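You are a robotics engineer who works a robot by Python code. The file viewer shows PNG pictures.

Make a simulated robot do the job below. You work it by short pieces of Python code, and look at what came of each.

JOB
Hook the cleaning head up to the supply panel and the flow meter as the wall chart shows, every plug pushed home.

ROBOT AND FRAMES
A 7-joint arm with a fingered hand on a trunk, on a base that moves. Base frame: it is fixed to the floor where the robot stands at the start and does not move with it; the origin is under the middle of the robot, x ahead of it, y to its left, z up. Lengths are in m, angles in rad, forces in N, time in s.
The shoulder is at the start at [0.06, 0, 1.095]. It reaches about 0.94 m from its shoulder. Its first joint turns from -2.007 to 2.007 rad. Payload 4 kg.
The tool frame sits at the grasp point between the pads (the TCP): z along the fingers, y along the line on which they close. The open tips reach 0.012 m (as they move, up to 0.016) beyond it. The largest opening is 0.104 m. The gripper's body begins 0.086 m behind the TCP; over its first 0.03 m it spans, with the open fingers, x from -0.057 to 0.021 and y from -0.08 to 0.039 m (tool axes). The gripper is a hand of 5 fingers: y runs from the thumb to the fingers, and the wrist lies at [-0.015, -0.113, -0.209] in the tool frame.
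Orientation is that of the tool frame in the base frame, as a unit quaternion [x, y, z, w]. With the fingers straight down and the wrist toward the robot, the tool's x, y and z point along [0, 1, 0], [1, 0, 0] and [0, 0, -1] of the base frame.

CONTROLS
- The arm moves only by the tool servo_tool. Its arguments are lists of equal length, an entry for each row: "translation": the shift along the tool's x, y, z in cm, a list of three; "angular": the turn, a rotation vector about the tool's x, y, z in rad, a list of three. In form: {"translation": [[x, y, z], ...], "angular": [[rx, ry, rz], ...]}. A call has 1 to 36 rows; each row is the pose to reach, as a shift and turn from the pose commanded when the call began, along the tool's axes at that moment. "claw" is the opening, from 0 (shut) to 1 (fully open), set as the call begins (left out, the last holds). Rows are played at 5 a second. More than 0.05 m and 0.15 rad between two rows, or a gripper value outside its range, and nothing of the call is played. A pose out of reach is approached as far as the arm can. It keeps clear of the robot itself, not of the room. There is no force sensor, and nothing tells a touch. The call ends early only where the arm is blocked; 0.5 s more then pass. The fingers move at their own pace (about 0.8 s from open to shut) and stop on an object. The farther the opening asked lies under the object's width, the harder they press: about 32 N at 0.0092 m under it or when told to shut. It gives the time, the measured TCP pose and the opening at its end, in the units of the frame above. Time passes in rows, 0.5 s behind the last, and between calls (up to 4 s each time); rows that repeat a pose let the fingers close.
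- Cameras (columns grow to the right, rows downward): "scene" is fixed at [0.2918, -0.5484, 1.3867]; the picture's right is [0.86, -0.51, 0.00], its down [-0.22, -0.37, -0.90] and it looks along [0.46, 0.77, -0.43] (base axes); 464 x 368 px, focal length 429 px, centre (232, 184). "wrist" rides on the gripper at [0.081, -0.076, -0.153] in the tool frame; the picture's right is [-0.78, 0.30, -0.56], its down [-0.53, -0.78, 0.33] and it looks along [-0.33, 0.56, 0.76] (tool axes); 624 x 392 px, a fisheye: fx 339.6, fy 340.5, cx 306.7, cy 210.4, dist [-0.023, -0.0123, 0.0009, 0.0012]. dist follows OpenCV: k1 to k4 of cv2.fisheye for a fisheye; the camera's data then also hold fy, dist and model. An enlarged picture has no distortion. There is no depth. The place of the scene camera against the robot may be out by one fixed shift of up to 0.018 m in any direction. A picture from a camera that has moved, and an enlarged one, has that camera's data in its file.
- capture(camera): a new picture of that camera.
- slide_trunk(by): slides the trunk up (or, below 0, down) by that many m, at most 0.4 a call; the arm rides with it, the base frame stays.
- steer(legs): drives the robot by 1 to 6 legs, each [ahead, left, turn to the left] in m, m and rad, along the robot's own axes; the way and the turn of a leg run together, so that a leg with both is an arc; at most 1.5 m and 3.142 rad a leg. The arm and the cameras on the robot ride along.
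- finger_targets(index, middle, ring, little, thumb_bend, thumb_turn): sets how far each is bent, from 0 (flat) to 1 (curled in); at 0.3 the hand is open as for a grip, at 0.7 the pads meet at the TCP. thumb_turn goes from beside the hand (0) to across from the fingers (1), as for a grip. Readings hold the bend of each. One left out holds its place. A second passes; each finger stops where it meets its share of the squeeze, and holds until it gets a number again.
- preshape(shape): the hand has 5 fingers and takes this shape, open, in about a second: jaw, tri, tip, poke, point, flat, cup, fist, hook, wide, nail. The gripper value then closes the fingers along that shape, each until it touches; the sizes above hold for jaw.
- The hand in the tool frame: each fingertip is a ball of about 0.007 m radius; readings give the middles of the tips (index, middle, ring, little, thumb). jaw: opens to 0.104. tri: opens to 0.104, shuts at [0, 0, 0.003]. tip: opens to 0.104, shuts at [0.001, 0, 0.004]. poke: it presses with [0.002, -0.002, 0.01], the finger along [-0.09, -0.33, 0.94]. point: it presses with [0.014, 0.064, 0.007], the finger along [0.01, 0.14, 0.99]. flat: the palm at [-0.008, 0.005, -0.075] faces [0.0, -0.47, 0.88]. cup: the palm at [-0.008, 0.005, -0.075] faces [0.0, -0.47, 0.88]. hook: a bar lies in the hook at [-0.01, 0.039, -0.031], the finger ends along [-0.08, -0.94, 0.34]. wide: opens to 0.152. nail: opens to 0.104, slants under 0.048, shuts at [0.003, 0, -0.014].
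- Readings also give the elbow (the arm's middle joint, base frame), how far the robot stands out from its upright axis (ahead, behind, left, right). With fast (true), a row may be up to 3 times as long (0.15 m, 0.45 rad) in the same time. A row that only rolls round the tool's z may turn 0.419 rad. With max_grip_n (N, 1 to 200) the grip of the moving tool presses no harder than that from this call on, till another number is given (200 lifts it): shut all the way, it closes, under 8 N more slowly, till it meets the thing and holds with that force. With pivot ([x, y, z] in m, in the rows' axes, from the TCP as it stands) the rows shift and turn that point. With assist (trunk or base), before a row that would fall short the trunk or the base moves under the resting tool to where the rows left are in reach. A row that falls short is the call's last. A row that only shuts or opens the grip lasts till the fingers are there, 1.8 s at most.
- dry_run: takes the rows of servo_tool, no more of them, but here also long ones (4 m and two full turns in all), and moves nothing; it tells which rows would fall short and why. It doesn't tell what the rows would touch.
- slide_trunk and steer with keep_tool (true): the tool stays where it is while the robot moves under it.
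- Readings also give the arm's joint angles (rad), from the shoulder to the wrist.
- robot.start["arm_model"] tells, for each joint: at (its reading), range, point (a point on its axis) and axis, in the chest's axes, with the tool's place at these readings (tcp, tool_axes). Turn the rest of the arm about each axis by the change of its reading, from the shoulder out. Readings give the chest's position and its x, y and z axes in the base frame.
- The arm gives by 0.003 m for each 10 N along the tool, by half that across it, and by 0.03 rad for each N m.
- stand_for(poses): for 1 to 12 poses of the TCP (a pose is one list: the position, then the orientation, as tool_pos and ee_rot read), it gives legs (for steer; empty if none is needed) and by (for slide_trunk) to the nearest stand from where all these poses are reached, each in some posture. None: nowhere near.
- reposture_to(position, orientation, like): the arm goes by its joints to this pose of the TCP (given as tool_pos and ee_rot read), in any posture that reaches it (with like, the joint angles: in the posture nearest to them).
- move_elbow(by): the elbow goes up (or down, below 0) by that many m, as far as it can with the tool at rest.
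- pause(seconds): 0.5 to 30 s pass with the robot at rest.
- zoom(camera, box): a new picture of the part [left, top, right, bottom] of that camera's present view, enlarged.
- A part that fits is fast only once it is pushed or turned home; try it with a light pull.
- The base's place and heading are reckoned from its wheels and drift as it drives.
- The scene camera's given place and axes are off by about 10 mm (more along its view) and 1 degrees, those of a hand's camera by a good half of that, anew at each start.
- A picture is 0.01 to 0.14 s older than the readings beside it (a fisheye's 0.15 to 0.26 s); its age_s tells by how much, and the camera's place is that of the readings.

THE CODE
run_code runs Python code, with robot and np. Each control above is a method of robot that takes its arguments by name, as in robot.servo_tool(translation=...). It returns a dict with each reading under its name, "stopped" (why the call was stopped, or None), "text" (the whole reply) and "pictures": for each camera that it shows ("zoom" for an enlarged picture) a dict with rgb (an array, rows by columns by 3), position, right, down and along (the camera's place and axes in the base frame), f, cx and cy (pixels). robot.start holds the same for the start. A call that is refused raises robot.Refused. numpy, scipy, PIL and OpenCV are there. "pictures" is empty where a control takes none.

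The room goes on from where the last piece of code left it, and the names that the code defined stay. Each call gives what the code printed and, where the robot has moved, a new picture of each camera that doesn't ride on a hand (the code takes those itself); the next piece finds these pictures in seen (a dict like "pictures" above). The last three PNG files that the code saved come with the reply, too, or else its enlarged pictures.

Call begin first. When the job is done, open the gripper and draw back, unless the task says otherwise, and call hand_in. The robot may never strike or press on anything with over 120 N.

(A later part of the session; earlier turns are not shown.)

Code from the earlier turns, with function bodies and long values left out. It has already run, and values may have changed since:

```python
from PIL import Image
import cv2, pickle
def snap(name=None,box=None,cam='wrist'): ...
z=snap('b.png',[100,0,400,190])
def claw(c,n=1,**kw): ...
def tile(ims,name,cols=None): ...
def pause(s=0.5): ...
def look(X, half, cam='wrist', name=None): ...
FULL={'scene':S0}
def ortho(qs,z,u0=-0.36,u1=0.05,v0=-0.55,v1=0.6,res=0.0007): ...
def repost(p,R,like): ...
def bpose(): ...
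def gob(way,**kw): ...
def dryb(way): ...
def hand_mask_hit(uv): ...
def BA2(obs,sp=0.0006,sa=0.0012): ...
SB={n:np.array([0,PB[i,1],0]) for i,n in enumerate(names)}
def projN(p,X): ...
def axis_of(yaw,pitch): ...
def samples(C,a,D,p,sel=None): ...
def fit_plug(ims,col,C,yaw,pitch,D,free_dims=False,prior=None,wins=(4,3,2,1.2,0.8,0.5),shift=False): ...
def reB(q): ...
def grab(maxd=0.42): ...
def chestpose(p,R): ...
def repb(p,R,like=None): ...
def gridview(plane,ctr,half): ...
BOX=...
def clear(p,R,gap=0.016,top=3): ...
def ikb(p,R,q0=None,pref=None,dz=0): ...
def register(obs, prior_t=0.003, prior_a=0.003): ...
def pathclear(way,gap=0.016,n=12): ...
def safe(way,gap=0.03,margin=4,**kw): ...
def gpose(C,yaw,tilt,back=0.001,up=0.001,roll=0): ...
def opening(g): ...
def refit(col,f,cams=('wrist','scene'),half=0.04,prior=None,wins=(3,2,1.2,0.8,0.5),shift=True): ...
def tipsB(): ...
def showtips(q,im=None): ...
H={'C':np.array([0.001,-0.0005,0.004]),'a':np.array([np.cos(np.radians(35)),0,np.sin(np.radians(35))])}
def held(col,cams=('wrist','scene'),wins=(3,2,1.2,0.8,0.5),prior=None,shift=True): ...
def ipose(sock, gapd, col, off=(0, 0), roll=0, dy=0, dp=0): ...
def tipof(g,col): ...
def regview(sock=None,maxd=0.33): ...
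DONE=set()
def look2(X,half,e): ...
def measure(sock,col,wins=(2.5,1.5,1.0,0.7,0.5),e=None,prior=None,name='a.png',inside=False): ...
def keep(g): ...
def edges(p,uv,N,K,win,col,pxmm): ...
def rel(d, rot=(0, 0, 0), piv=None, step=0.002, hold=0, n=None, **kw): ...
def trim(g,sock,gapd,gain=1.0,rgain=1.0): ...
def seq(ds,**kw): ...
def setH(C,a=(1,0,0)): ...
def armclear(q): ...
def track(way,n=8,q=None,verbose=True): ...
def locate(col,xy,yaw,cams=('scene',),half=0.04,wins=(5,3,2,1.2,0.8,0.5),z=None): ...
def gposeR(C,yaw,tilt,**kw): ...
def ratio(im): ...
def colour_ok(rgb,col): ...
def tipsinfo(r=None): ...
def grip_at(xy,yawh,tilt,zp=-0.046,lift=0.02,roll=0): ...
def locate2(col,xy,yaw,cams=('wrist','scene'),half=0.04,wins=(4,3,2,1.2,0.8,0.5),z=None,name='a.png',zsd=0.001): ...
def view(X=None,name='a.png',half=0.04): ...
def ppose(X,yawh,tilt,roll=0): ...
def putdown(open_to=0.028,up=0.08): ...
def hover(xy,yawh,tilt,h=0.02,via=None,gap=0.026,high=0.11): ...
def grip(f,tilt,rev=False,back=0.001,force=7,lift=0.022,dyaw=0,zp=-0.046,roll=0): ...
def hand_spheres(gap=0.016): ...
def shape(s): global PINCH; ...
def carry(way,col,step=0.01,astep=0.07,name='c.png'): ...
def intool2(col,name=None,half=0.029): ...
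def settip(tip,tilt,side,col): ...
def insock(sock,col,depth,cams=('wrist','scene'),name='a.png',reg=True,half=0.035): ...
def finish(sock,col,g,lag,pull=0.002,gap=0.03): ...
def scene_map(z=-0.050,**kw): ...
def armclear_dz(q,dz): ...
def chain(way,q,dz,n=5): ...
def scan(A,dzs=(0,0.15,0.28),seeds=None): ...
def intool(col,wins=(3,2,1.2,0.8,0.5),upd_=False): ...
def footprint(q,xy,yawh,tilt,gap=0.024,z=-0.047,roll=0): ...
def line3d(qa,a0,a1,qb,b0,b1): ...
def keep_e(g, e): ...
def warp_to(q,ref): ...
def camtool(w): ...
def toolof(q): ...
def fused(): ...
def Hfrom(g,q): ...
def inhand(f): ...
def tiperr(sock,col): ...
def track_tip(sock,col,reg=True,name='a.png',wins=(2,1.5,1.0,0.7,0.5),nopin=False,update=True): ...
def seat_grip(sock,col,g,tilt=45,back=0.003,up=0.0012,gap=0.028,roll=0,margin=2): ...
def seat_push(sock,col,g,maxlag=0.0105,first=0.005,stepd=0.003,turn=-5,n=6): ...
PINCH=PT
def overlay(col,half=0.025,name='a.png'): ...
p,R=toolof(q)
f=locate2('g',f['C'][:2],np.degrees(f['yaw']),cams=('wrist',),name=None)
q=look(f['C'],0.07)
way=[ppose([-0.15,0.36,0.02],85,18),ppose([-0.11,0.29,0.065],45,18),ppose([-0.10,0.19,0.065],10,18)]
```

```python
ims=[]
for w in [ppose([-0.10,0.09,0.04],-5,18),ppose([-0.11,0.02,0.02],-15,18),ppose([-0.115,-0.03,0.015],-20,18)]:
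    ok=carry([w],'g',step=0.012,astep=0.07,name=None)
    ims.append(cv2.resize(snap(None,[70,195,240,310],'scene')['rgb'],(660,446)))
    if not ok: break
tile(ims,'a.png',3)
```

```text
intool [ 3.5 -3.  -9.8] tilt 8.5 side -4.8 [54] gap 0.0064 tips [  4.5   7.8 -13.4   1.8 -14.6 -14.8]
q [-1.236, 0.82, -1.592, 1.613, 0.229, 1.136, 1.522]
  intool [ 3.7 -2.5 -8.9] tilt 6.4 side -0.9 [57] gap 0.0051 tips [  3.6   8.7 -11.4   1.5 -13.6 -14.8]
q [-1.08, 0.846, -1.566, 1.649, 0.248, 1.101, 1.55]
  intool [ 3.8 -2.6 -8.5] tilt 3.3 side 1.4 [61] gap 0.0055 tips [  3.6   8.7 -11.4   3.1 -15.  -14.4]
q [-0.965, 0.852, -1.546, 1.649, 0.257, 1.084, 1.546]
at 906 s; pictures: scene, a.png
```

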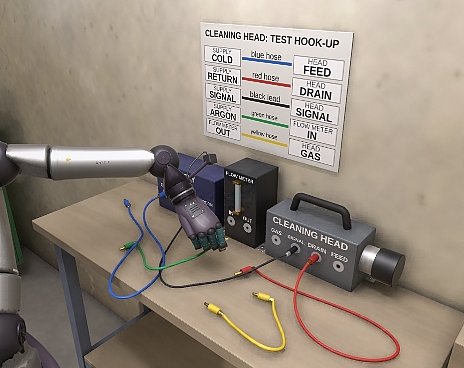

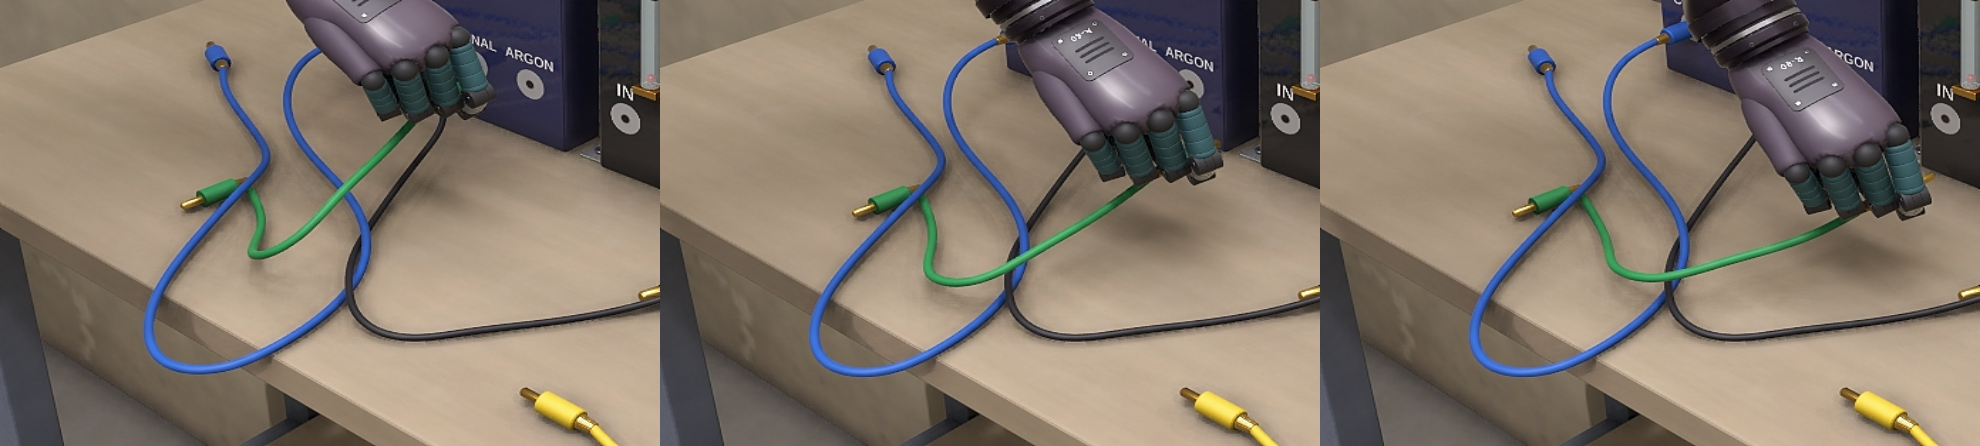

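```python
safe([ppose([-0.13,0.01,-0.015],-10,10),ppose([-0.135,0.015,-0.036],-10,10)],step=0.008,gap=0.016); pause(0.4)
p,R=bpose(); z=(p+R@PINCH)[2]; rel([0,0,-0.0435-z],step=0.004); pause(0.3)
claw(opening(0.026),4,max_grip_n=200); rel([0,0,0.05],step=0.01); pause(0.6)
FULL['wrist']=snap(); Image.fromarray(look([-0.13,0.015,-0.048],0.08)['rgb']).save('a.png')
def plugbox(n,r=0.0075): v=SB[n][1]; return ([-0.04,v-r,-r],[0,v+r,r])
BOX0=dict(BOX)
def withplugs(ns):
    BOX.clear(); BOX.update(BOX0)
    for n in ns: BOX['p_'+n]=plugbox(n)
Hs=dict(H)
for sock,nb in (('in',['out']),('out',['in']),('in',[]),('out',[])):
  withplugs(nb)
  for tl in (16,20):
    settip([5+27.7*np.cos(np.radians(tl)),0,-10+27.7*np.sin(np.radians(tl))],tl,0,'g')
    for roll in (-15,-8,0,8,15):
        print(sock,nb,tl,roll,clear(*ipose(sock,-0.008,'g',roll=roll),0.016,2),clear(*ipose(sock,-0.008,'g',roll=roll),0.024,1))
withplugs(DONE)
```

```text
at [-0.1351  0.0138 -0.0521] err [ 0.2 -0.9 -1.2] [ 0.02  0.11 -0.06] gap 0.0052 q [-1.063, 0.833, -1.477, 1.763, 0.237, 1.026, 1.445]
Traceback (most recent call last):
  File "code146", line 2, in <module>
    safe([ppose([-0.13,0.01,-0.015],-10,10),ppose([-0.135,0.015,-0.036],-10,10)],step=0.008,gap=0.016); pause(0.4)
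                                                                                                        ~~~~~^^^^^
  File "code10", line 3, in pause
    def pause(s=0.5): return upd(robot.pause(seconds=s))
                                 ~~~~~~~~~~~^^^^^^^^^^^
Refused: 0.4 is not a number from 0.5 to 30
at 913 s; pictures: scene
```

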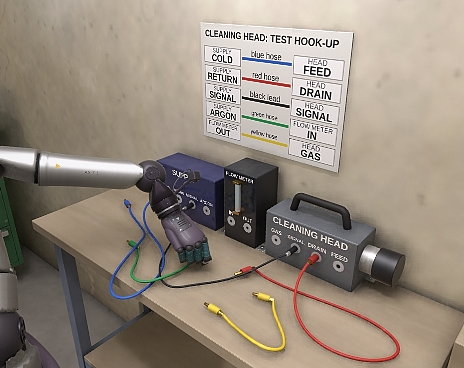

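```python
p,R=bpose(); z=(p+R@PINCH)[2]; rel([0,0,-0.0445-z],step=0.004); pause(0.5)
claw(opening(0.026),4,max_grip_n=200); rel([0,0,0.05],step=0.01); pause(0.6)
FULL['wrist']=snap(); Image.fromarray(look([-0.13,0.015,-0.048],0.08)['rgb']).save('a.png')
def plugbox(n,r=0.0075): v=SB[n][1]; return ([-0.04,v-r,-r],[0,v+r,r])
BOX0=dict(BOX)
def withplugs(ns):
    BOX.clear(); BOX.update(BOX0)
    for n in ns: BOX['p_'+n]=plugbox(n)
for sock,nb in (('in',['out']),('out',['in']),('in',[]),('out',[])):
  withplugs(nb)
  for tl in (16,20):
    settip([5+27.7*np.cos(np.radians(tl)),0,-10+27.7*np.sin(np.radians(tl))],tl,0,'g')
    for roll in (-15,-8,0,8,15):
        print(sock,nb,tl,roll,clear(*ipose(sock,-0.008,'g',roll=roll),0.016,2),clear(*ipose(sock,-0.008,'g',roll=roll),0.024,1))
withplugs(DONE)
```

```text
moved [-0.2 -1.3 -3.8] asked [ 0.   0.  -7.3] rot [-0.1  0.  -0. ] gap 0.0054 [  3.6   8.7 -11.4   1.5 -14.5 -14.7]
moved [ 1.   1.5 49.9] asked [ 0.  0. 50.] rot [0. 0. 0.] gap 0.0265 [  2.9  19.9 -13.8   1.9 -21.6 -15.2]
in ['out'] 16 -15 [(-2.1, 'tube', 'index'), (10.5, 'p_out', 'index')] [(-2.2, 'tube', 'index')]
in ['out'] 16 -8 [(-1.7, 'tube', 'index'), (6.4, 'p_out', 'mid')] [(-1.3, 'tube', 'index')]
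in ['out'] 16 0 [(0.7, 'tube', 'index'), (2.0, 'p_out', 'mid')] [(-0.0, 'p_out', 'index')]
in ['out'] 16 8 [(-2.1, 'p_out', 'index'), (-0.3, 'p_out', 'mid')] [(-4.4, 'p_out', 'index')]
in ['out'] 16 15 [(-6.7, 'p_out', 'index'), (-2.6, 'p_out', 'mid')] [(-8.2, 'p_out', 'index')]
in ['out'] 20 -15 [(-0.9, 'tube', 'index'), (9.7, 'p_out', 'mid')] [(-1.2, 'tube', 'index')]
in ['out'] 20 -8 [(-0.3, 'tube', 'index'), (5.4, 'p_out', 'mid')] [(-0.1, 'tube', 'index')]
in ['out'] 20 0 [(1.5, 'p_out', 'mid'), (2.0, 'tube', 'index')] [(-0.1, 'p_out', 'index')]
in ['out'] 20 8 [(-2.3, 'p_out', 'index'), (-0.1, 'p_out', 'mid')] [(-4.7, 'p_out', 'index')]
in ['out'] 20 15 [(-7.0, 'p_out', 'index'), (-2.1, 'p_out', 'mid')] [(-8.1, 'p_out', 'index')]
out ['in'] 16 -15 [(-4.3, 'p_in', 'thumb'), (1.4, 'tube', 'thumb')] [(-7.2, 'p_in', 'thumb')]
out ['in'] 16 -8 [(-1.2, 'p_in', 'thumb'), (1.0, 'tube', 'thumb')] [(-4.8, 'p_in', 'thumb')]
out ['in'] 16 0 [(0.0, 'fm', 'cam'), (0.6, 'tube', 'thumb')] [(-2.4, 'p_in', 'thumb')]
out ['in'] 16 8 [(-0.1, 'tube', 'thumb'), (4.6, 'p_in', 'thumb')] [(-0.1, 'tube', 'thumb')]
out ['in'] 16 15 [(-0.7, 'tube', 'thumb'), (8.4, 'p_in', 'thumb')] [(-0.8, 'tube', 'thumb')]
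out ['in'] 20 -15 [(-4.5, 'p_in', 'thumb'), (4.0, 'tube', 'thumb')] [(-7.6, 'p_in', 'thumb')]
out ['in'] 20 -8 [(-1.3, 'p_in', 'thumb'), (3.7, 'tube', 'thumb')] [(-4.9, 'p_in', 'thumb')]
out ['in'] 20 0 [(1.5, 'p_in', 'thumb'), (2.0, 'fm', 'cam')] [(-2.4, 'p_in', 'thumb')]
out ['in'] 20 8 [(1.3, 'tube', 'thumb'), (4.4, 'p_in', 'thumb')] [(1.3, 'p_in', 'thumb')]
out ['in'] 20 15 [(0.4, 'tube', 'thumb'), (8.1, 'p_in', 'thumb')] [(0.3, 'tube', 'thumb')]
in [] 16 -15 [(-2.1, 'tube', 'index'), (13.8, 'tube', 'mid')] [(-2.2, 'tube', 'index')]
in [] 16 -8 [(-1.7, 'tube', 'index'), (15.1, 'tube', 'mid')] [(-1.3, 'tube', 'index')]
in [] 16 0 [(0.7, 'tube', 'index'), (15.4, 'fm', 'index')] [(2.3, 'tube', 'index')]
in [] 16 8 [(5.0, 'tube', 'index'), (15.4, 'fm', 'index')] [(5.7, 'tube', 'index')]
in [] 16 15 [(6.8, 'tube', 'index'), (12.3, 'tube', 'thumb')] [(6.8, 'tube', 'index')]
in [] 20 -15 [(-0.9, 'tube', 'index'), (14.9, 'tube', 'mid')] [(-1.2, 'tube', 'index')]
in [] 20 -8 [(-0.3, 'tube', 'index'), (15.9, 'fm', 'index')] [(-0.1, 'tube', 'index')]
in [] 20 0 [(2.0, 'tube', 'index'), (15.9, 'fm', 'index')] [(3.4, 'tube', 'index')]
in [] 20 8 [(6.5, 'tube', 'index'), (15.9, 'fm', 'index')] [(8.2, 'tube', 'index')]
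in [] 20 15 [(9.5, 'tube', 'index'), (15.9, 'fm', 'index')] [(10.9, 'tube', 'index')]
out [] 16 -15 [(1.4, 'tube', 'thumb'), (10.2, 'tube', 'index')] [(1.9, 'tube', 'thumb')]
out [] 16 -8 [(1.0, 'tube', 'thumb'), (5.4, 'fm', 'cam')] [(1.1, 'tube', 'thumb')]
out [] 16 0 [(0.0, 'fm', 'cam'), (0.6, 'tube', 'thumb')] [(0.0, 'fm', 'cam')]
out [] 16 8 [(-0.1, 'tube', 'thumb'), (9.7, 'fm', 'cam')] [(-0.1, 'tube', 'thumb')]
out [] 16 15 [(-0.7, 'tube', 'thumb'), (15.5, 'fm', 'cam')] [(-0.8, 'tube', 'thumb')]
out [] 20 -15 [(4.0, 'tube', 'thumb'), (15.5, 'tube', 'index')] [(4.4, 'tube', 'thumb')]
out [] 20 -8 [(3.7, 'tube', 'thumb'), (6.3, 'fm', 'cam')] [(3.8, 'tube', 'thumb')]
out [] 20 0 [(2.0, 'fm', 'cam'), (2.5, 'tube', 'thumb')] [(2.0, 'fm', 'cam')]
out [] 20 8 [(1.3, 'tube', 'thumb'), (11.7, 'fm', 'cam')] [(1.3, 'tube', 'thumb')]
out [] 20 15 [(0.4, 'tube', 'thumb'), (16.2, 'fm', 'index')] [(0.3, 'tube', 'thumb')]
at 918 s; pictures: scene, a.png
```

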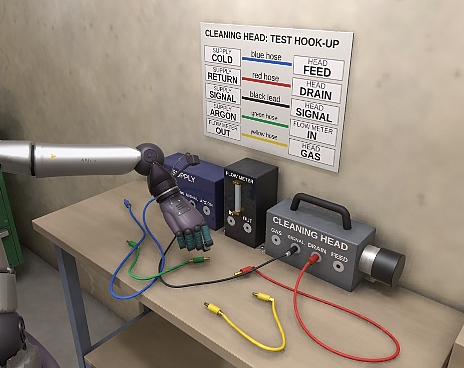

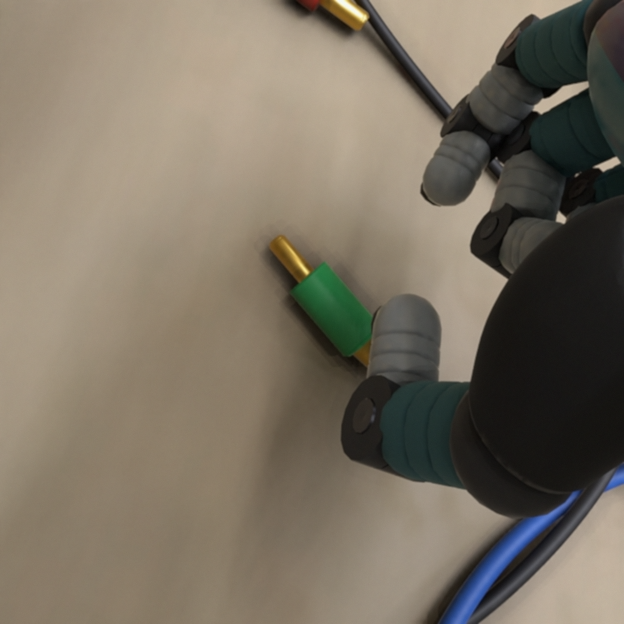

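```python
def findcol(col,X,half=0.05,z=-0.048):
    FULL['wrist']=snap(); q=look(np.r_[X,z],half); res=0.0003
    u0,u1,v0,v1=X[0]-half,X[0]+half,X[1]-half,X[1]+half
    o=ortho([q],z,u0=u0,u1=u1,v0=v0,v1=v1,res=res)
    m=colour_ok(cv2.GaussianBlur(o,(0,0),1).astype(np.float32),col).astype(np.uint8)
    m=cv2.morphologyEx(m,cv2.MORPH_OPEN,cv2.getStructuringElement(cv2.MORPH_ELLIPSE,(33,33)))
    n,lab,st,cen=cv2.connectedComponentsWithStats(m); 
    i=1+np.argmin([np.linalg.norm(c-np.array(o.shape[:2])/2) for c in cen[1:]]); yy,xx=np.nonzero(lab==i); P=np.c_[u1-yy*res,v1-xx*res]; c=P.mean(0)
    w,V=np.linalg.eigh(np.cov(P.T)); return c,np.degrees(np.arctan2(V[1,1],V[0,1]))
def loc(col,xy,yaw,name=None):
    c,y=findcol(col,xy); y=y+180*np.round((yaw-y)/180); print('blob',c,y)
    return locate2(col,c,y,cams=('wrist',),name=name,half=0.035)
f=loc('g',[-0.137,0.012],-30)
A=ppose(np.r_[f['C'][:2],-0.047],np.degrees(f['yaw']),21); print(clear(*A,0.026,6))
hover(f['C'][:2],np.degrees(f['yaw']),21,h=0.02,high=0.05)
f=locate2('g',f['C'][:2],np.degrees(f['yaw']),cams=('wrist',),name=None)
q=look(f['C'],0.07)
tile([f['ov'][0],footprint(q,f['C'][:2],np.degrees(f['yaw']),21,0.026)],'a.png')
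```

```text
blob [-0.1308  0.0185] -36.49872442381354
plug [-0.1305  0.0186 -0.0476] [-34.7   0.1] [66] [-0.  0.]
[(-0.4, 'table', 'index'), (-0.1, 'table', 'thumb'), (4.1, 'table', 'ring'), (4.9, 'table', 'mid'), (10.1, 'table', 'little'), (48.1, 'fm', 'cam')]
at [-0.1287  0.0156 -0.0379] err [-0.2 -1.2  2.8] [ 0.22 -0.19  0.01] gap 0.0265 q [-1.045, 1.021, -1.564, 1.663, 0.339, 1.237, 1.836]
plug [-0.1307  0.0183 -0.0476] [-34.5   0.1] [63] [-0.  0.]
at 921 s; pictures: scene, a.png
```

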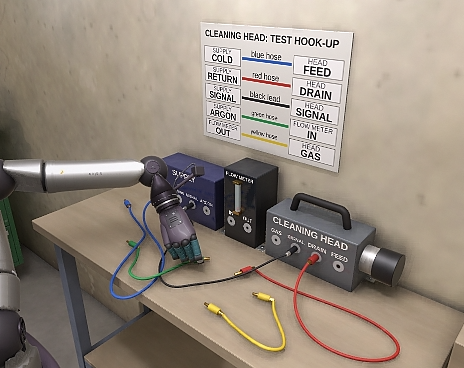

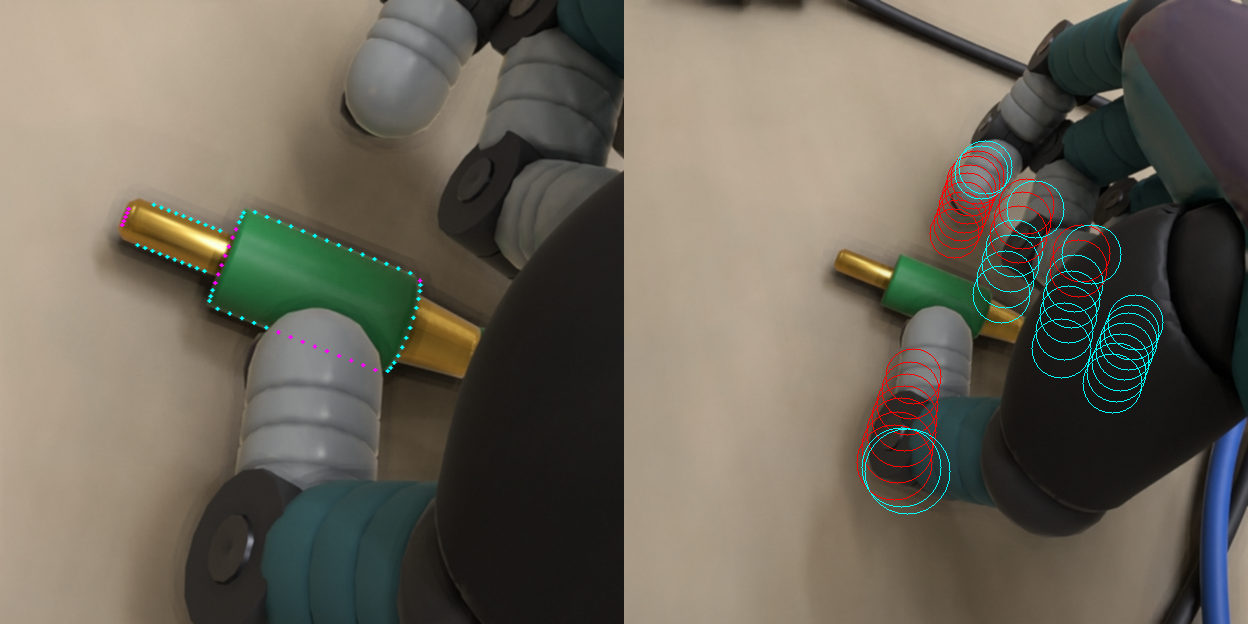

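```python
grip(f,21,force=9,zp=-0.048,lift=0.008,back=0.005)
claw(0,3,max_grip_n=16); pause(0.5)
g=intool('g',upd_=True)
ok=carry([ppose([-0.095,0.027,-0.005],-25,20)],'g',name=None)
g=measure('in','g')
```

```text
at [-0.1328  0.0181 -0.0582] err [-0.  -1.2 -3.5] [-0.25  0.17 -0.15] gap 0.0265 q [-1.056, 1.045, -1.543, 1.691, 0.353, 1.213, 1.852]
moved [-0.6  1.1 -2.3] asked [ 0.   0.8 -7.2] rot [ 0.1 -0.2  0.2] gap 0.0267 [  2.9  19.9 -13.8   3.3 -20.9 -16.4]
closed gap 0.0098 tips [  3.6   8.7 -14.1   3.7 -15.1 -16.5] [-0.134   0.0199 -0.0626]
moved [ 1.  -0.4  4. ] asked [0. 0. 8.] rot [-0.   0.3 -0. ] gap 0.0091 [  4.    9.  -12.9   3.1 -16.  -15.2]
lifted gap 0.0093 tips [  4.4   8.1 -13.9   3.1 -16.  -15.2]
  intool [  7.6  -3.3 -11.4] tilt 22.4 side -0.1 [62] gap 0.0068 tips [  3.5   9.5 -13.4   3.  -14.7 -14.5]
  intool [ 6.7 -2.3 -9.1] tilt 15.2 side -4.9 [59] gap 0.0065 tips [  4.    8.7 -12.8   3.  -14.7 -14.5]
q [-1.016, 0.969, -1.532, 1.573, 0.314, 1.201, 1.723]
reg ['in', 'gas'] [-0.37  1.07 -0.46  0.55  0.3   0.55] 0.01
tip-socket mm [-63.72 -10.62  -5.67] yaw,pitch [-21.1   2.4] [59, 33] sd [0.04 0.05 0.09] [0.2 0.3] | in hand [ 6.4 -3.8 -9.6] 17.8 -3.8
at 931 s; pictures: scene, a.png
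```

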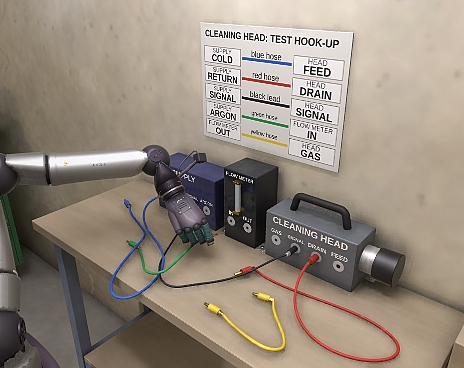

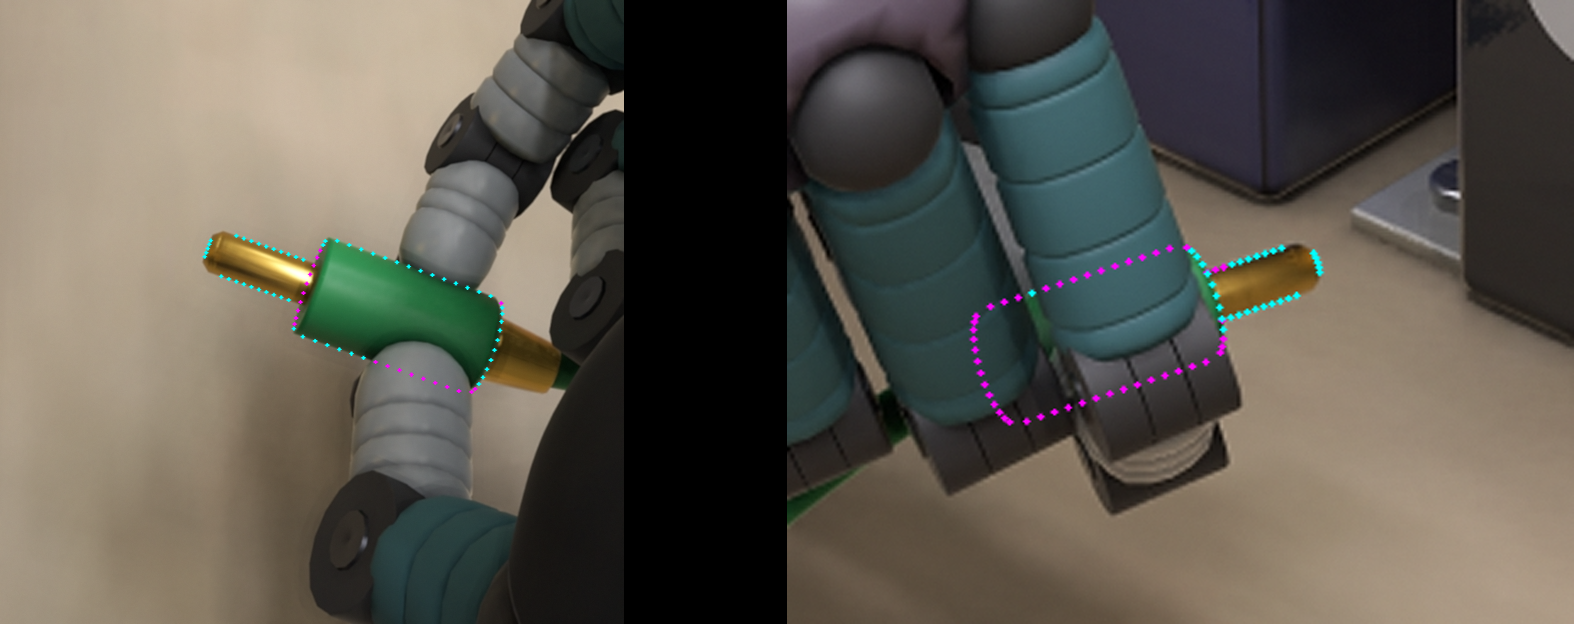

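```python
Hfrom(g,g['ims'][0])
for gd in (0.02,0.002,-0.009): print(gd,clear(*ipose('in',gd,'g',roll=12),0.016,3))
safe([ipose('in',0.045,'g',roll=12),ipose('in',0.022,'g',roll=12)],step=0.006,astep=0.05,gap=0.016); pause(0.6)
t=track_tip('in','g'); tiperr('in','g')
qb=look(SB['in']+[-0.02,0,0],0.05,'scene'); Image.fromarray(qb['rgb']).save('b.png')
```

```text
H [ 7.  -2.7 -9.9] 17.8 -3.7
0.02 [(19.4, 'fm', 'cam'), (35.6, 'tube', 'index'), (40.4, 'tube', 'thumb')]
0.002 [(16.0, 'fm', 'cam'), (19.9, 'tube', 'index'), (24.5, 'tube', 'thumb')]
-0.009 [(11.3, 'tube', 'index'), (15.9, 'tube', 'thumb'), (16.0, 'fm', 'cam')]
at [-0.0524  0.0284 -0.0109] err [1.1 1.3 1. ] [0.46 0.26 0.08] gap 0.0065 q [-0.853, 0.731, -1.344, 1.527, 0.387, 1.054, 1.347]
reg ['in'] [-0.86 -0.03 -0.13 -0.    0.53 -0.09] 0.01
tip-socket [-19.7  -3.    0.5] shift in hand [ 0.9  3.3 -0. ] yaw,pitch [-5.9 -1.3] [54] gap 0.0065 tips [  4.6   9.3 -13.2   4.5 -14.3 -15.8]
  tip by readings [-19.3  -2.9   0.6] yaw,pitch [-5.9 -1.3]
at 937 s; pictures: scene, a.png, b.png
```

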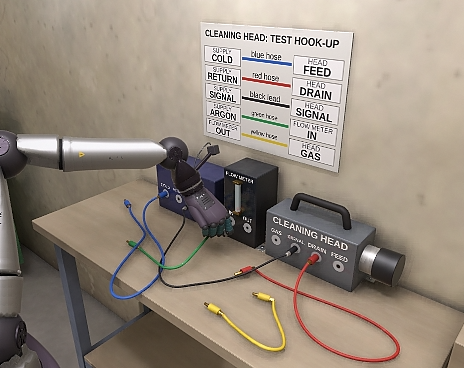

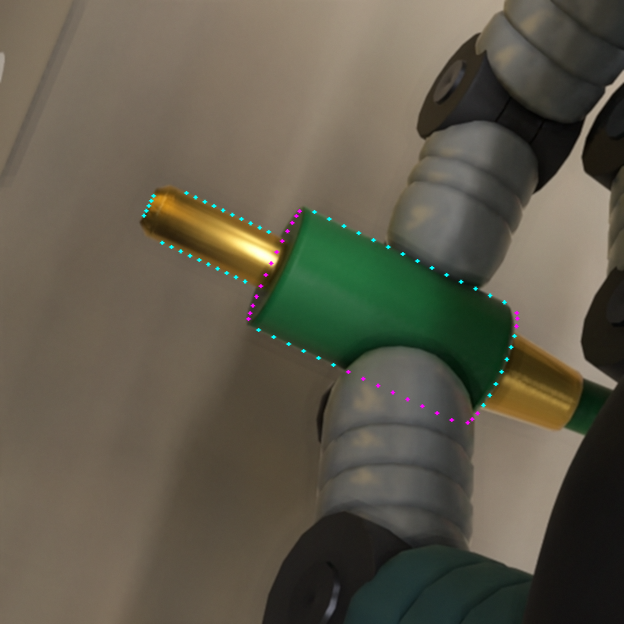

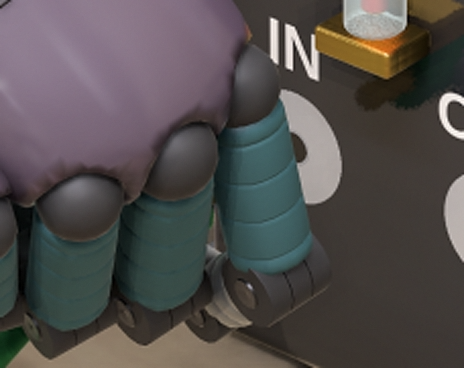

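```python
g=intool2('g'); print(np.round(H['C']*1000,1),H['a'])
safe([ipose('in',0.018,'g',roll=12)],step=0.004,astep=0.04,gap=0.016); pause(0.6)
g=intool2('g')
t=track_tip('in','g',update=False); tiperr('in','g')
```

```text
intool [ 7.7 -2.4 -9.7] tilt 14.9 side 4.4 tip [34.4 -0.2 -2.6] [51, 51]
[ 7.8 -2.3 -9.9] [0.952  0.0408 0.3034]
at [-0.0489  0.0262 -0.01  ] err [ 1.1 -0.8  2.1] [-0.44 -0.16  0.19] gap 0.0065 q [-0.862, 0.686, -1.325, 1.576, 0.384, 0.955, 1.253]
  intool [ 7.9 -2.5 -9.8] tilt 15.9 side 6.4 tip [34.4  0.6 -2.2] [52, 50]
reg ['in', 'gas'] [ 0.22  0.07 -0.56  0.54  0.07 -0.18] 0.01
tip-socket [-18.   -3.2   0.5] shift in hand [-0.1  2.2  0. ] yaw,pitch [-4.7 -0.9] [51] gap 0.0065 tips [  4.6   9.3 -13.2   4.5 -14.3 -15.8]
  tip by readings [-17.8  -1.1   1.8] yaw,pitch [0.1 0.2]
at 941 s; pictures: scene, a.png
```

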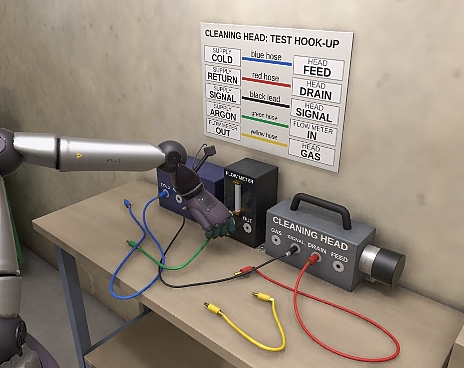

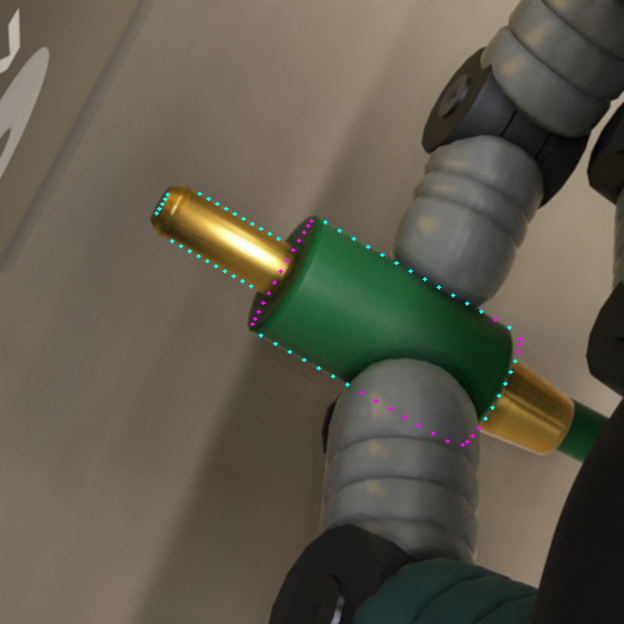

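```python
settip([34.3,0.8,-1.9],16.5,6.5,'g'); t=tiperr('in','g')
rel([-0.007-t[0],-t[1],-t[2]],step=0.002); pause(0.6)
t2=track_tip('in','g',update=False); t=tiperr('in','g')
```

```text
tip by readings [-17.8  -3.1   1.8] yaw,pitch [-4.2  0.5]
moved [10.3  4.4 -4.8] asked [10.8  3.1 -1.8] rot [0. 0. 0.] gap 0.0065 [  4.6   9.3 -13.2   4.5 -14.3 -15.8]
no socket seen
tip-socket [-5.8 -0.2 -2.7] shift in hand [-0.  -0.1  0. ] yaw,pitch [-4.2  0.5] [52] gap 0.0065 tips [  4.6   9.3 -13.2   4.5 -14.3 -15.8]
  tip by readings [-6.   0.3 -2.6] yaw,pitch [-4.2  0.5]
at 944 s; pictures: scene, a.png
```

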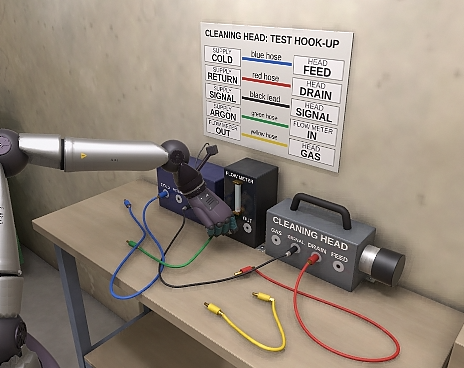

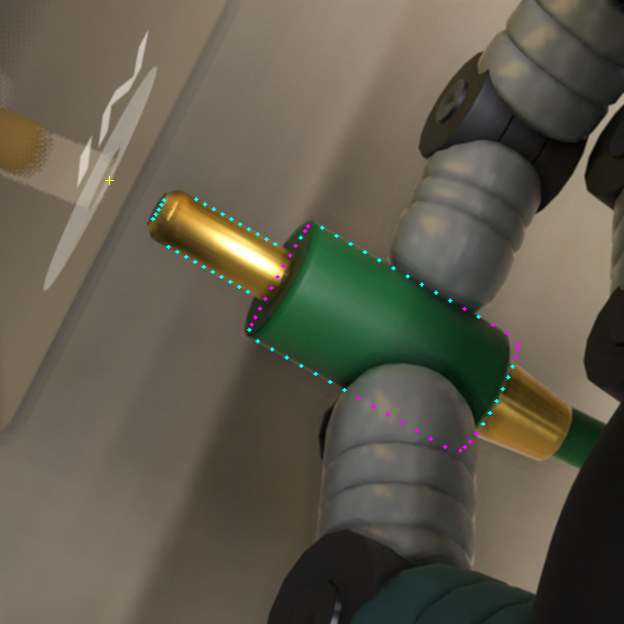

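```python
rel([0.003,0,0.0022],step=0.001); pause(0.6)
t2=track_tip('in','g',update=False,reg=False); t=tiperr('in','g')
```

```text
moved [ 2.7 -0.8  2.3] asked [3.  0.  2.2] rot [ 0.1 -0.  -0.1] gap 0.0065 [  4.6   9.3 -13.2   4.5 -14.3 -15.8]
tip-socket [-4.1  0.6  0.2] shift in hand [-0.  -0.1  0. ] yaw,pitch [-4.1  0.5] [51] gap 0.0065 tips [  4.6   9.3 -13.2   4.5 -14.3 -15.8]
  tip by readings [-3.9  0.7  0.1] yaw,pitch [-4.1  0.4]
at 945 s; pictures: scene, a.png
```

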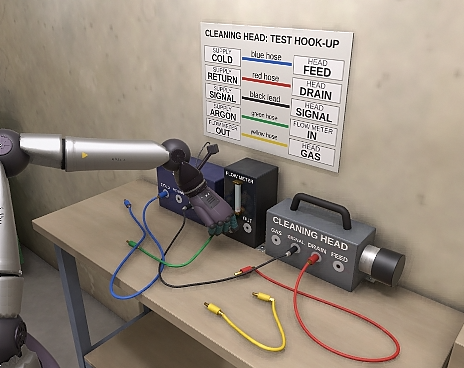

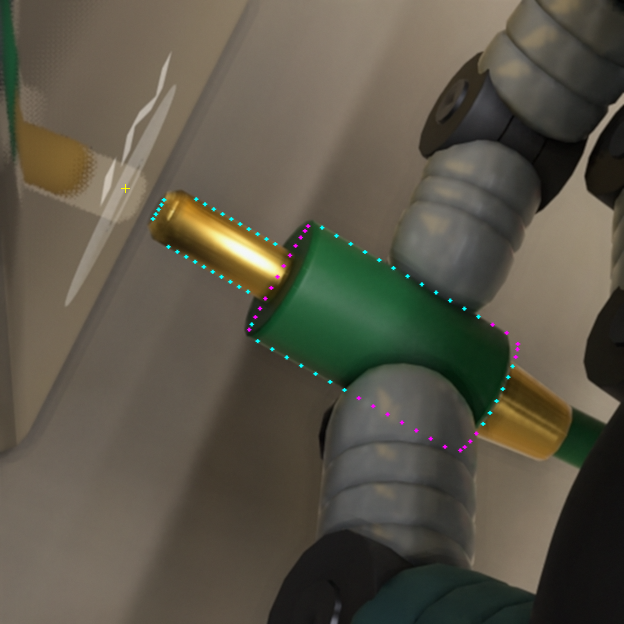

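```python
rel([0.008,0,0],step=0.001); pause(0.6)
t2=track_tip('in','g',update=False,reg=False,nopin=True); t=tiperr('in','g')
```

```text
moved [ 5.4 -1.1 -0.1] asked [8. 0. 0.] rot [ 0.   0.1 -0. ] gap 0.0054 [  3.5   7.6 -13.    4.5 -14.3 -15.8]
tip-socket [ 0.  -1.7 -1.4] shift in hand [-1.5  1.4 -0. ] yaw,pitch [-7.8 -0.5] [26] gap 0.0055 tips [  3.5   7.6 -13.    4.5 -14.3 -15.8]
  tip by readings [ 1.5 -0.4 -0.6] yaw,pitch [-4.3  0.4]
at 948 s; pictures: scene, a.png
```

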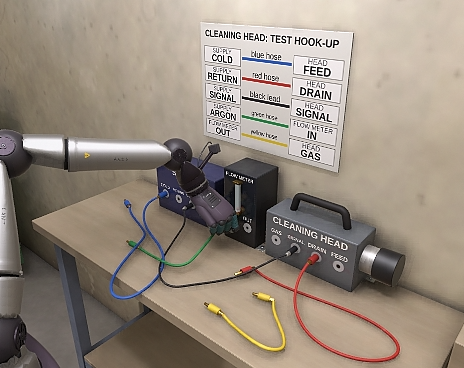

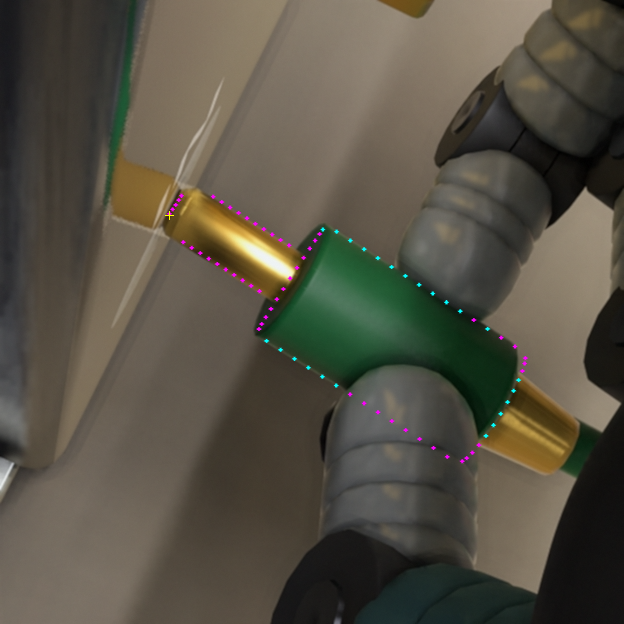

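```python
rel([-0.006,0.001,0.0007],step=0.002); pause(0.6)
g=intool2('g',name=None)
t2=track_tip('in','g',update=False,reg=False); t=tiperr('in','g')
```

```text
moved [-3.8  2.   1.4] asked [-6.   1.   0.7] rot [ 0.1 -0.   0.1] gap 0.0058 [  5.    9.  -13.9   4.5 -14.3 -15.8]
  intool [ 7.3 -2.1 -8.2] tilt 3.8 side 3.0 tip [34.9 -0.6 -6.3] [54, 54]
tip-socket [-2.  -1.1  0.5] shift in hand [-0.4  0.9  0. ] yaw,pitch [-7.  -0.2] [51] gap 0.0058 tips [  4.5   8.8 -13.4   4.5 -14.3 -15.8]
  tip by readings [-1.8  0.3  0.9] yaw,pitch [-4.2  0.5]
at 950 s; pictures: scene, a.png
```

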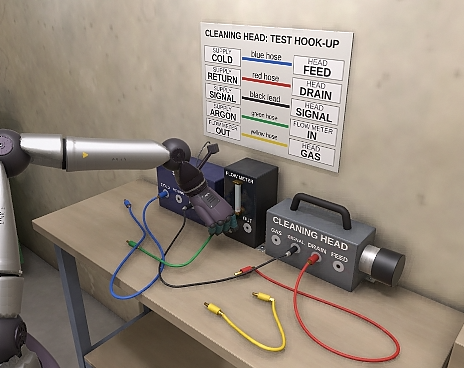

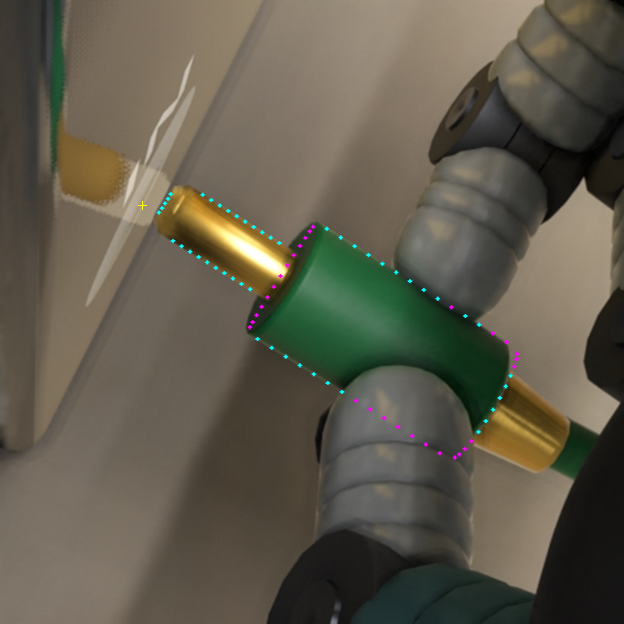

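```python
FULL['wrist']=snap(); p,R=bpose(); q=look(p+R@(H['C']+0.007*H['a']),0.027)
Image.fromarray(cv2.resize((255*(q['rgb']/255.)**0.6).astype(np.uint8),(1000,1000),interpolation=cv2.INTER_CUBIC)).save('a.png')
```

```text
at 950 s; pictures: a.png
```

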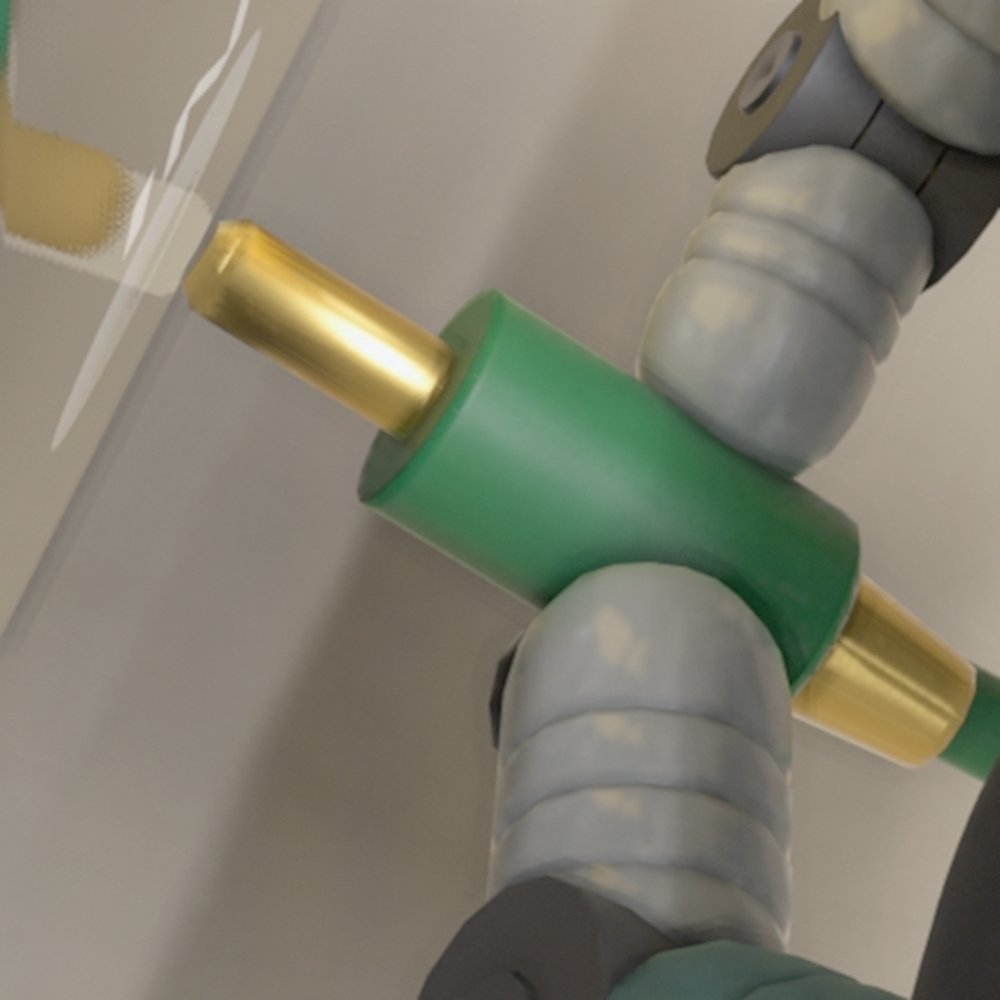

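```python
g=intool2('g'); keep(g); g=intool2('g',name='a.png'); keep(g)
tiperr('in','g')
for roll in (12,18,24):
  for dp in (0,4,8):
    print(roll,dp,clear(*ipose('in',-0.003,'g',roll=roll,dp=dp,dy=-3),0.016,3),clear(*ipose('in',-0.008,'g',roll=roll,dp=dp,dy=-3),0.016,3))
```

```text
intool [ 7.3 -2.2 -8.3] tilt 3.4 side 3.0 tip [34.9 -0.7 -6.6] [54, 55]
  intool [ 7.5 -2.2 -8.4] tilt 1.7 side 2.1 tip [35.1 -1.2 -7.6] [56, 54]
  tip by readings [-2.9  1.1  6.8] yaw,pitch [-3.  15.8]
12 0 [(-2.9, 'tube', 'index'), (7.7, 'tube', 'thumb'), (9.5, 'fm', 'cam')] [(-7.6, 'tube', 'index'), (6.2, 'tube', 'thumb'), (6.5, 'fm', 'thumb')]
12 4 [(1.7, 'tube', 'index'), (10.7, 'tube', 'thumb'), (11.7, 'fm', 'cam')] [(-3.3, 'tube', 'index'), (8.2, 'tube', 'thumb'), (11.7, 'fm', 'cam')]
12 8 [(6.1, 'tube', 'index'), (13.3, 'fm', 'cam'), (14.3, 'tube', 'thumb')] [(1.1, 'tube', 'index'), (11.2, 'tube', 'thumb'), (13.3, 'fm', 'cam')]
18 0 [(-1.6, 'tube', 'index'), (0.1, 'tube', 'thumb'), (5.7, 'fm', 'cam')] [(-6.6, 'tube', 'index'), (-2.2, 'tube', 'thumb'), (5.7, 'fm', 'cam')]
18 4 [(3.4, 'tube', 'index'), (4.3, 'tube', 'thumb'), (8.2, 'fm', 'cam')] [(-1.6, 'tube', 'index'), (0.8, 'tube', 'thumb'), (8.2, 'fm', 'cam')]
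18 8 [(7.6, 'tube', 'index'), (9.0, 'tube', 'thumb'), (9.9, 'fm', 'cam')] [(3.2, 'tube', 'index'), (4.9, 'tube', 'thumb'), (9.9, 'fm', 'cam')]
24 0 [(-5.2, 'tube', 'thumb'), (-0.1, 'tube', 'index'), (7.9, 'fm', 'cam')] [(-9.5, 'tube', 'thumb'), (-5.1, 'tube', 'index'), (7.5, 'fm', 'thumb')]
24 4 [(0.4, 'tube', 'thumb'), (4.4, 'tube', 'index'), (10.3, 'fm', 'cam')] [(-4.4, 'tube', 'thumb'), (-0.2, 'tube', 'index'), (10.3, 'fm', 'cam')]
24 8 [(5.8, 'tube', 'thumb'), (8.7, 'tube', 'index'), (11.9, 'fm', 'cam')] [(1.0, 'tube', 'thumb'), (3.9, 'tube', 'index'), (11.9, 'fm', 'cam')]
at 950 s; pictures: a.png
```

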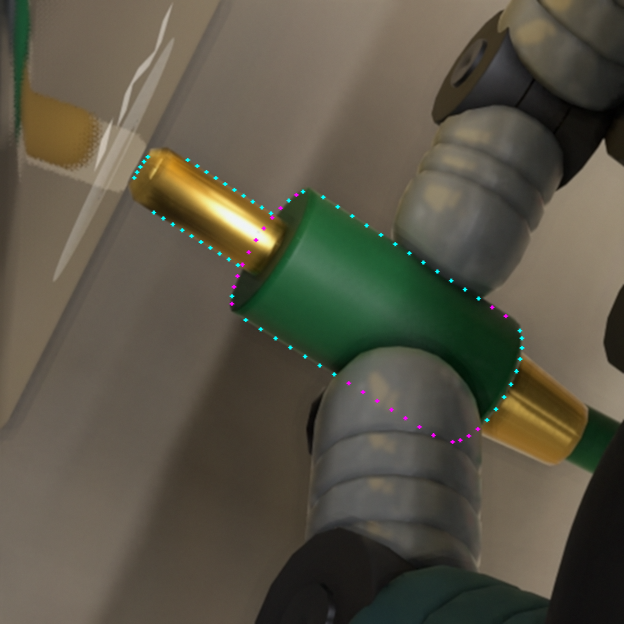

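```python
settip([35.0,-0.9,-7.0],2.8,2.5,'g')
rel([-0.015,0,0],step=0.003)
A=ipose('in',0.028,'g',roll=8,dp=8,dy=-13); print(clear(*A,0.016,3))
safe(A,step=0.004,astep=0.04,gap=0.016); pause(0.6)
g=intool2('g'); keep(g); g=intool2('g'); keep(g); tiperr('in','g')
p,R=bpose(); qb=look(p+R@(H['C']+0.02*H['a']),0.04,'scene')
tile([g['ov'][0],cv2.resize(qb['rgb'],(787,624),interpolation=cv2.INTER_CUBIC)],'a.png')
```

```text
moved [-14.   -0.2   0.4] asked [-15.   0.   0.] rot [0. 0. 0.] gap 0.0058 [  4.5   8.8 -13.4   4.5 -14.3 -15.8]
[(16.3, 'fm', 'cam'), (43.2, 'tube', 'index'), (44.9, 'tube', 'thumb')]
at [-0.0606  0.0341 -0.0136] err [-0.3  0.7  0.1] [-0.2   0.16  0.28] gap 0.006 q [-0.853, 0.82, -1.372, 1.454, 0.353, 1.201, 1.407]
  intool [ 6.7 -2.  -8.2] tilt 2.1 side -1.8 tip [34.4 -2.9 -7.2] [50, 52]
  intool [ 6.8 -2.2 -8.6] tilt 1.9 side -2.0 tip [34.5 -3.2 -7.6] [52, 53]
  tip by readings [-28.2   2.3  -0.1] yaw,pitch [-8.3  9.3]
at 954 s; pictures: scene, a.png
```

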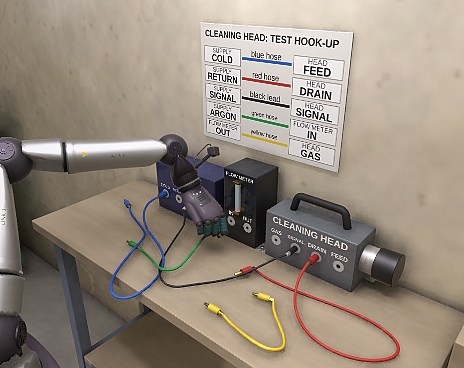

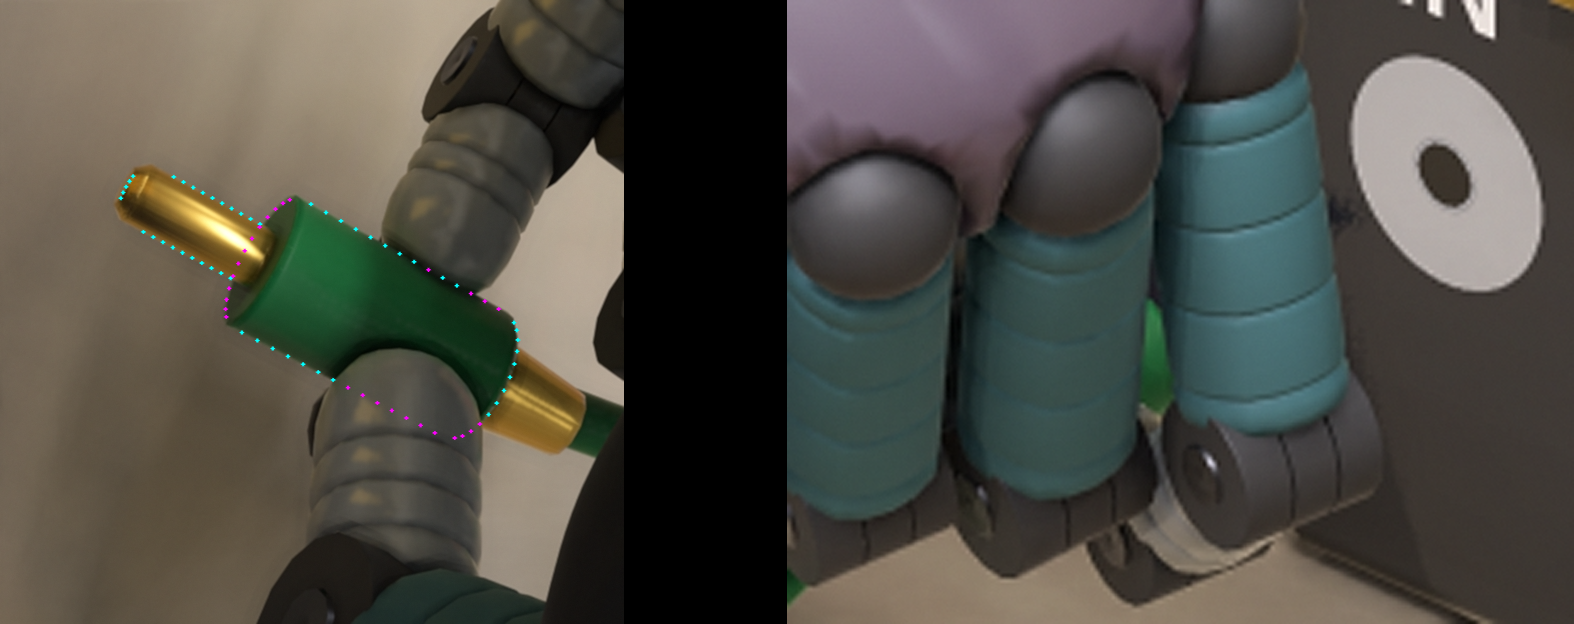

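```python
A=ipose('in',0.05,'g',roll=3,dp=9,dy=-22); print(clear(*A,0.016,3))
safe(A,step=0.005,astep=0.04,gap=0.016); pause(0.6)
g=intool2('g'); keep(g)
g=measure('in','g'); Hfrom(g,g['ims'][0]); print((H['C']+H['a']*0.0277)*1000)
```

```text
[(12.4, 'fm', 'cam'), (45.8, 'table', 'index'), (49.1, 'table', 'thumb')]
at [-0.0789  0.0378 -0.0146] err [ 1.7 -0.2 -0.4] [ 0.16 -0.36 -0.09] gap 0.006 q [-0.883, 0.899, -1.431, 1.424, 0.339, 1.358, 1.621]
  intool [ 6.8 -2.2 -8.5] tilt 2.0 side -2.5 tip [34.4 -3.4 -7.5] [56, 56]
reg ['in'] [ 0.34  0.3  -0.02  0.19 -0.2   0.08] 0.0
tip-socket mm [-49.9   -1.42  -1.57] yaw,pitch [-23.    5.8] [56, 16] sd [0.07 0.07 0.19] [0.3 0.5] | in hand [ 7.1 -2.5 -8.1] 5.2 -0.8
H [ 6.8 -2.1 -8.3] 5.2 -0.8
[34.3967 -2.5357 -5.7544]
at 956 s; pictures: scene, a.png
```

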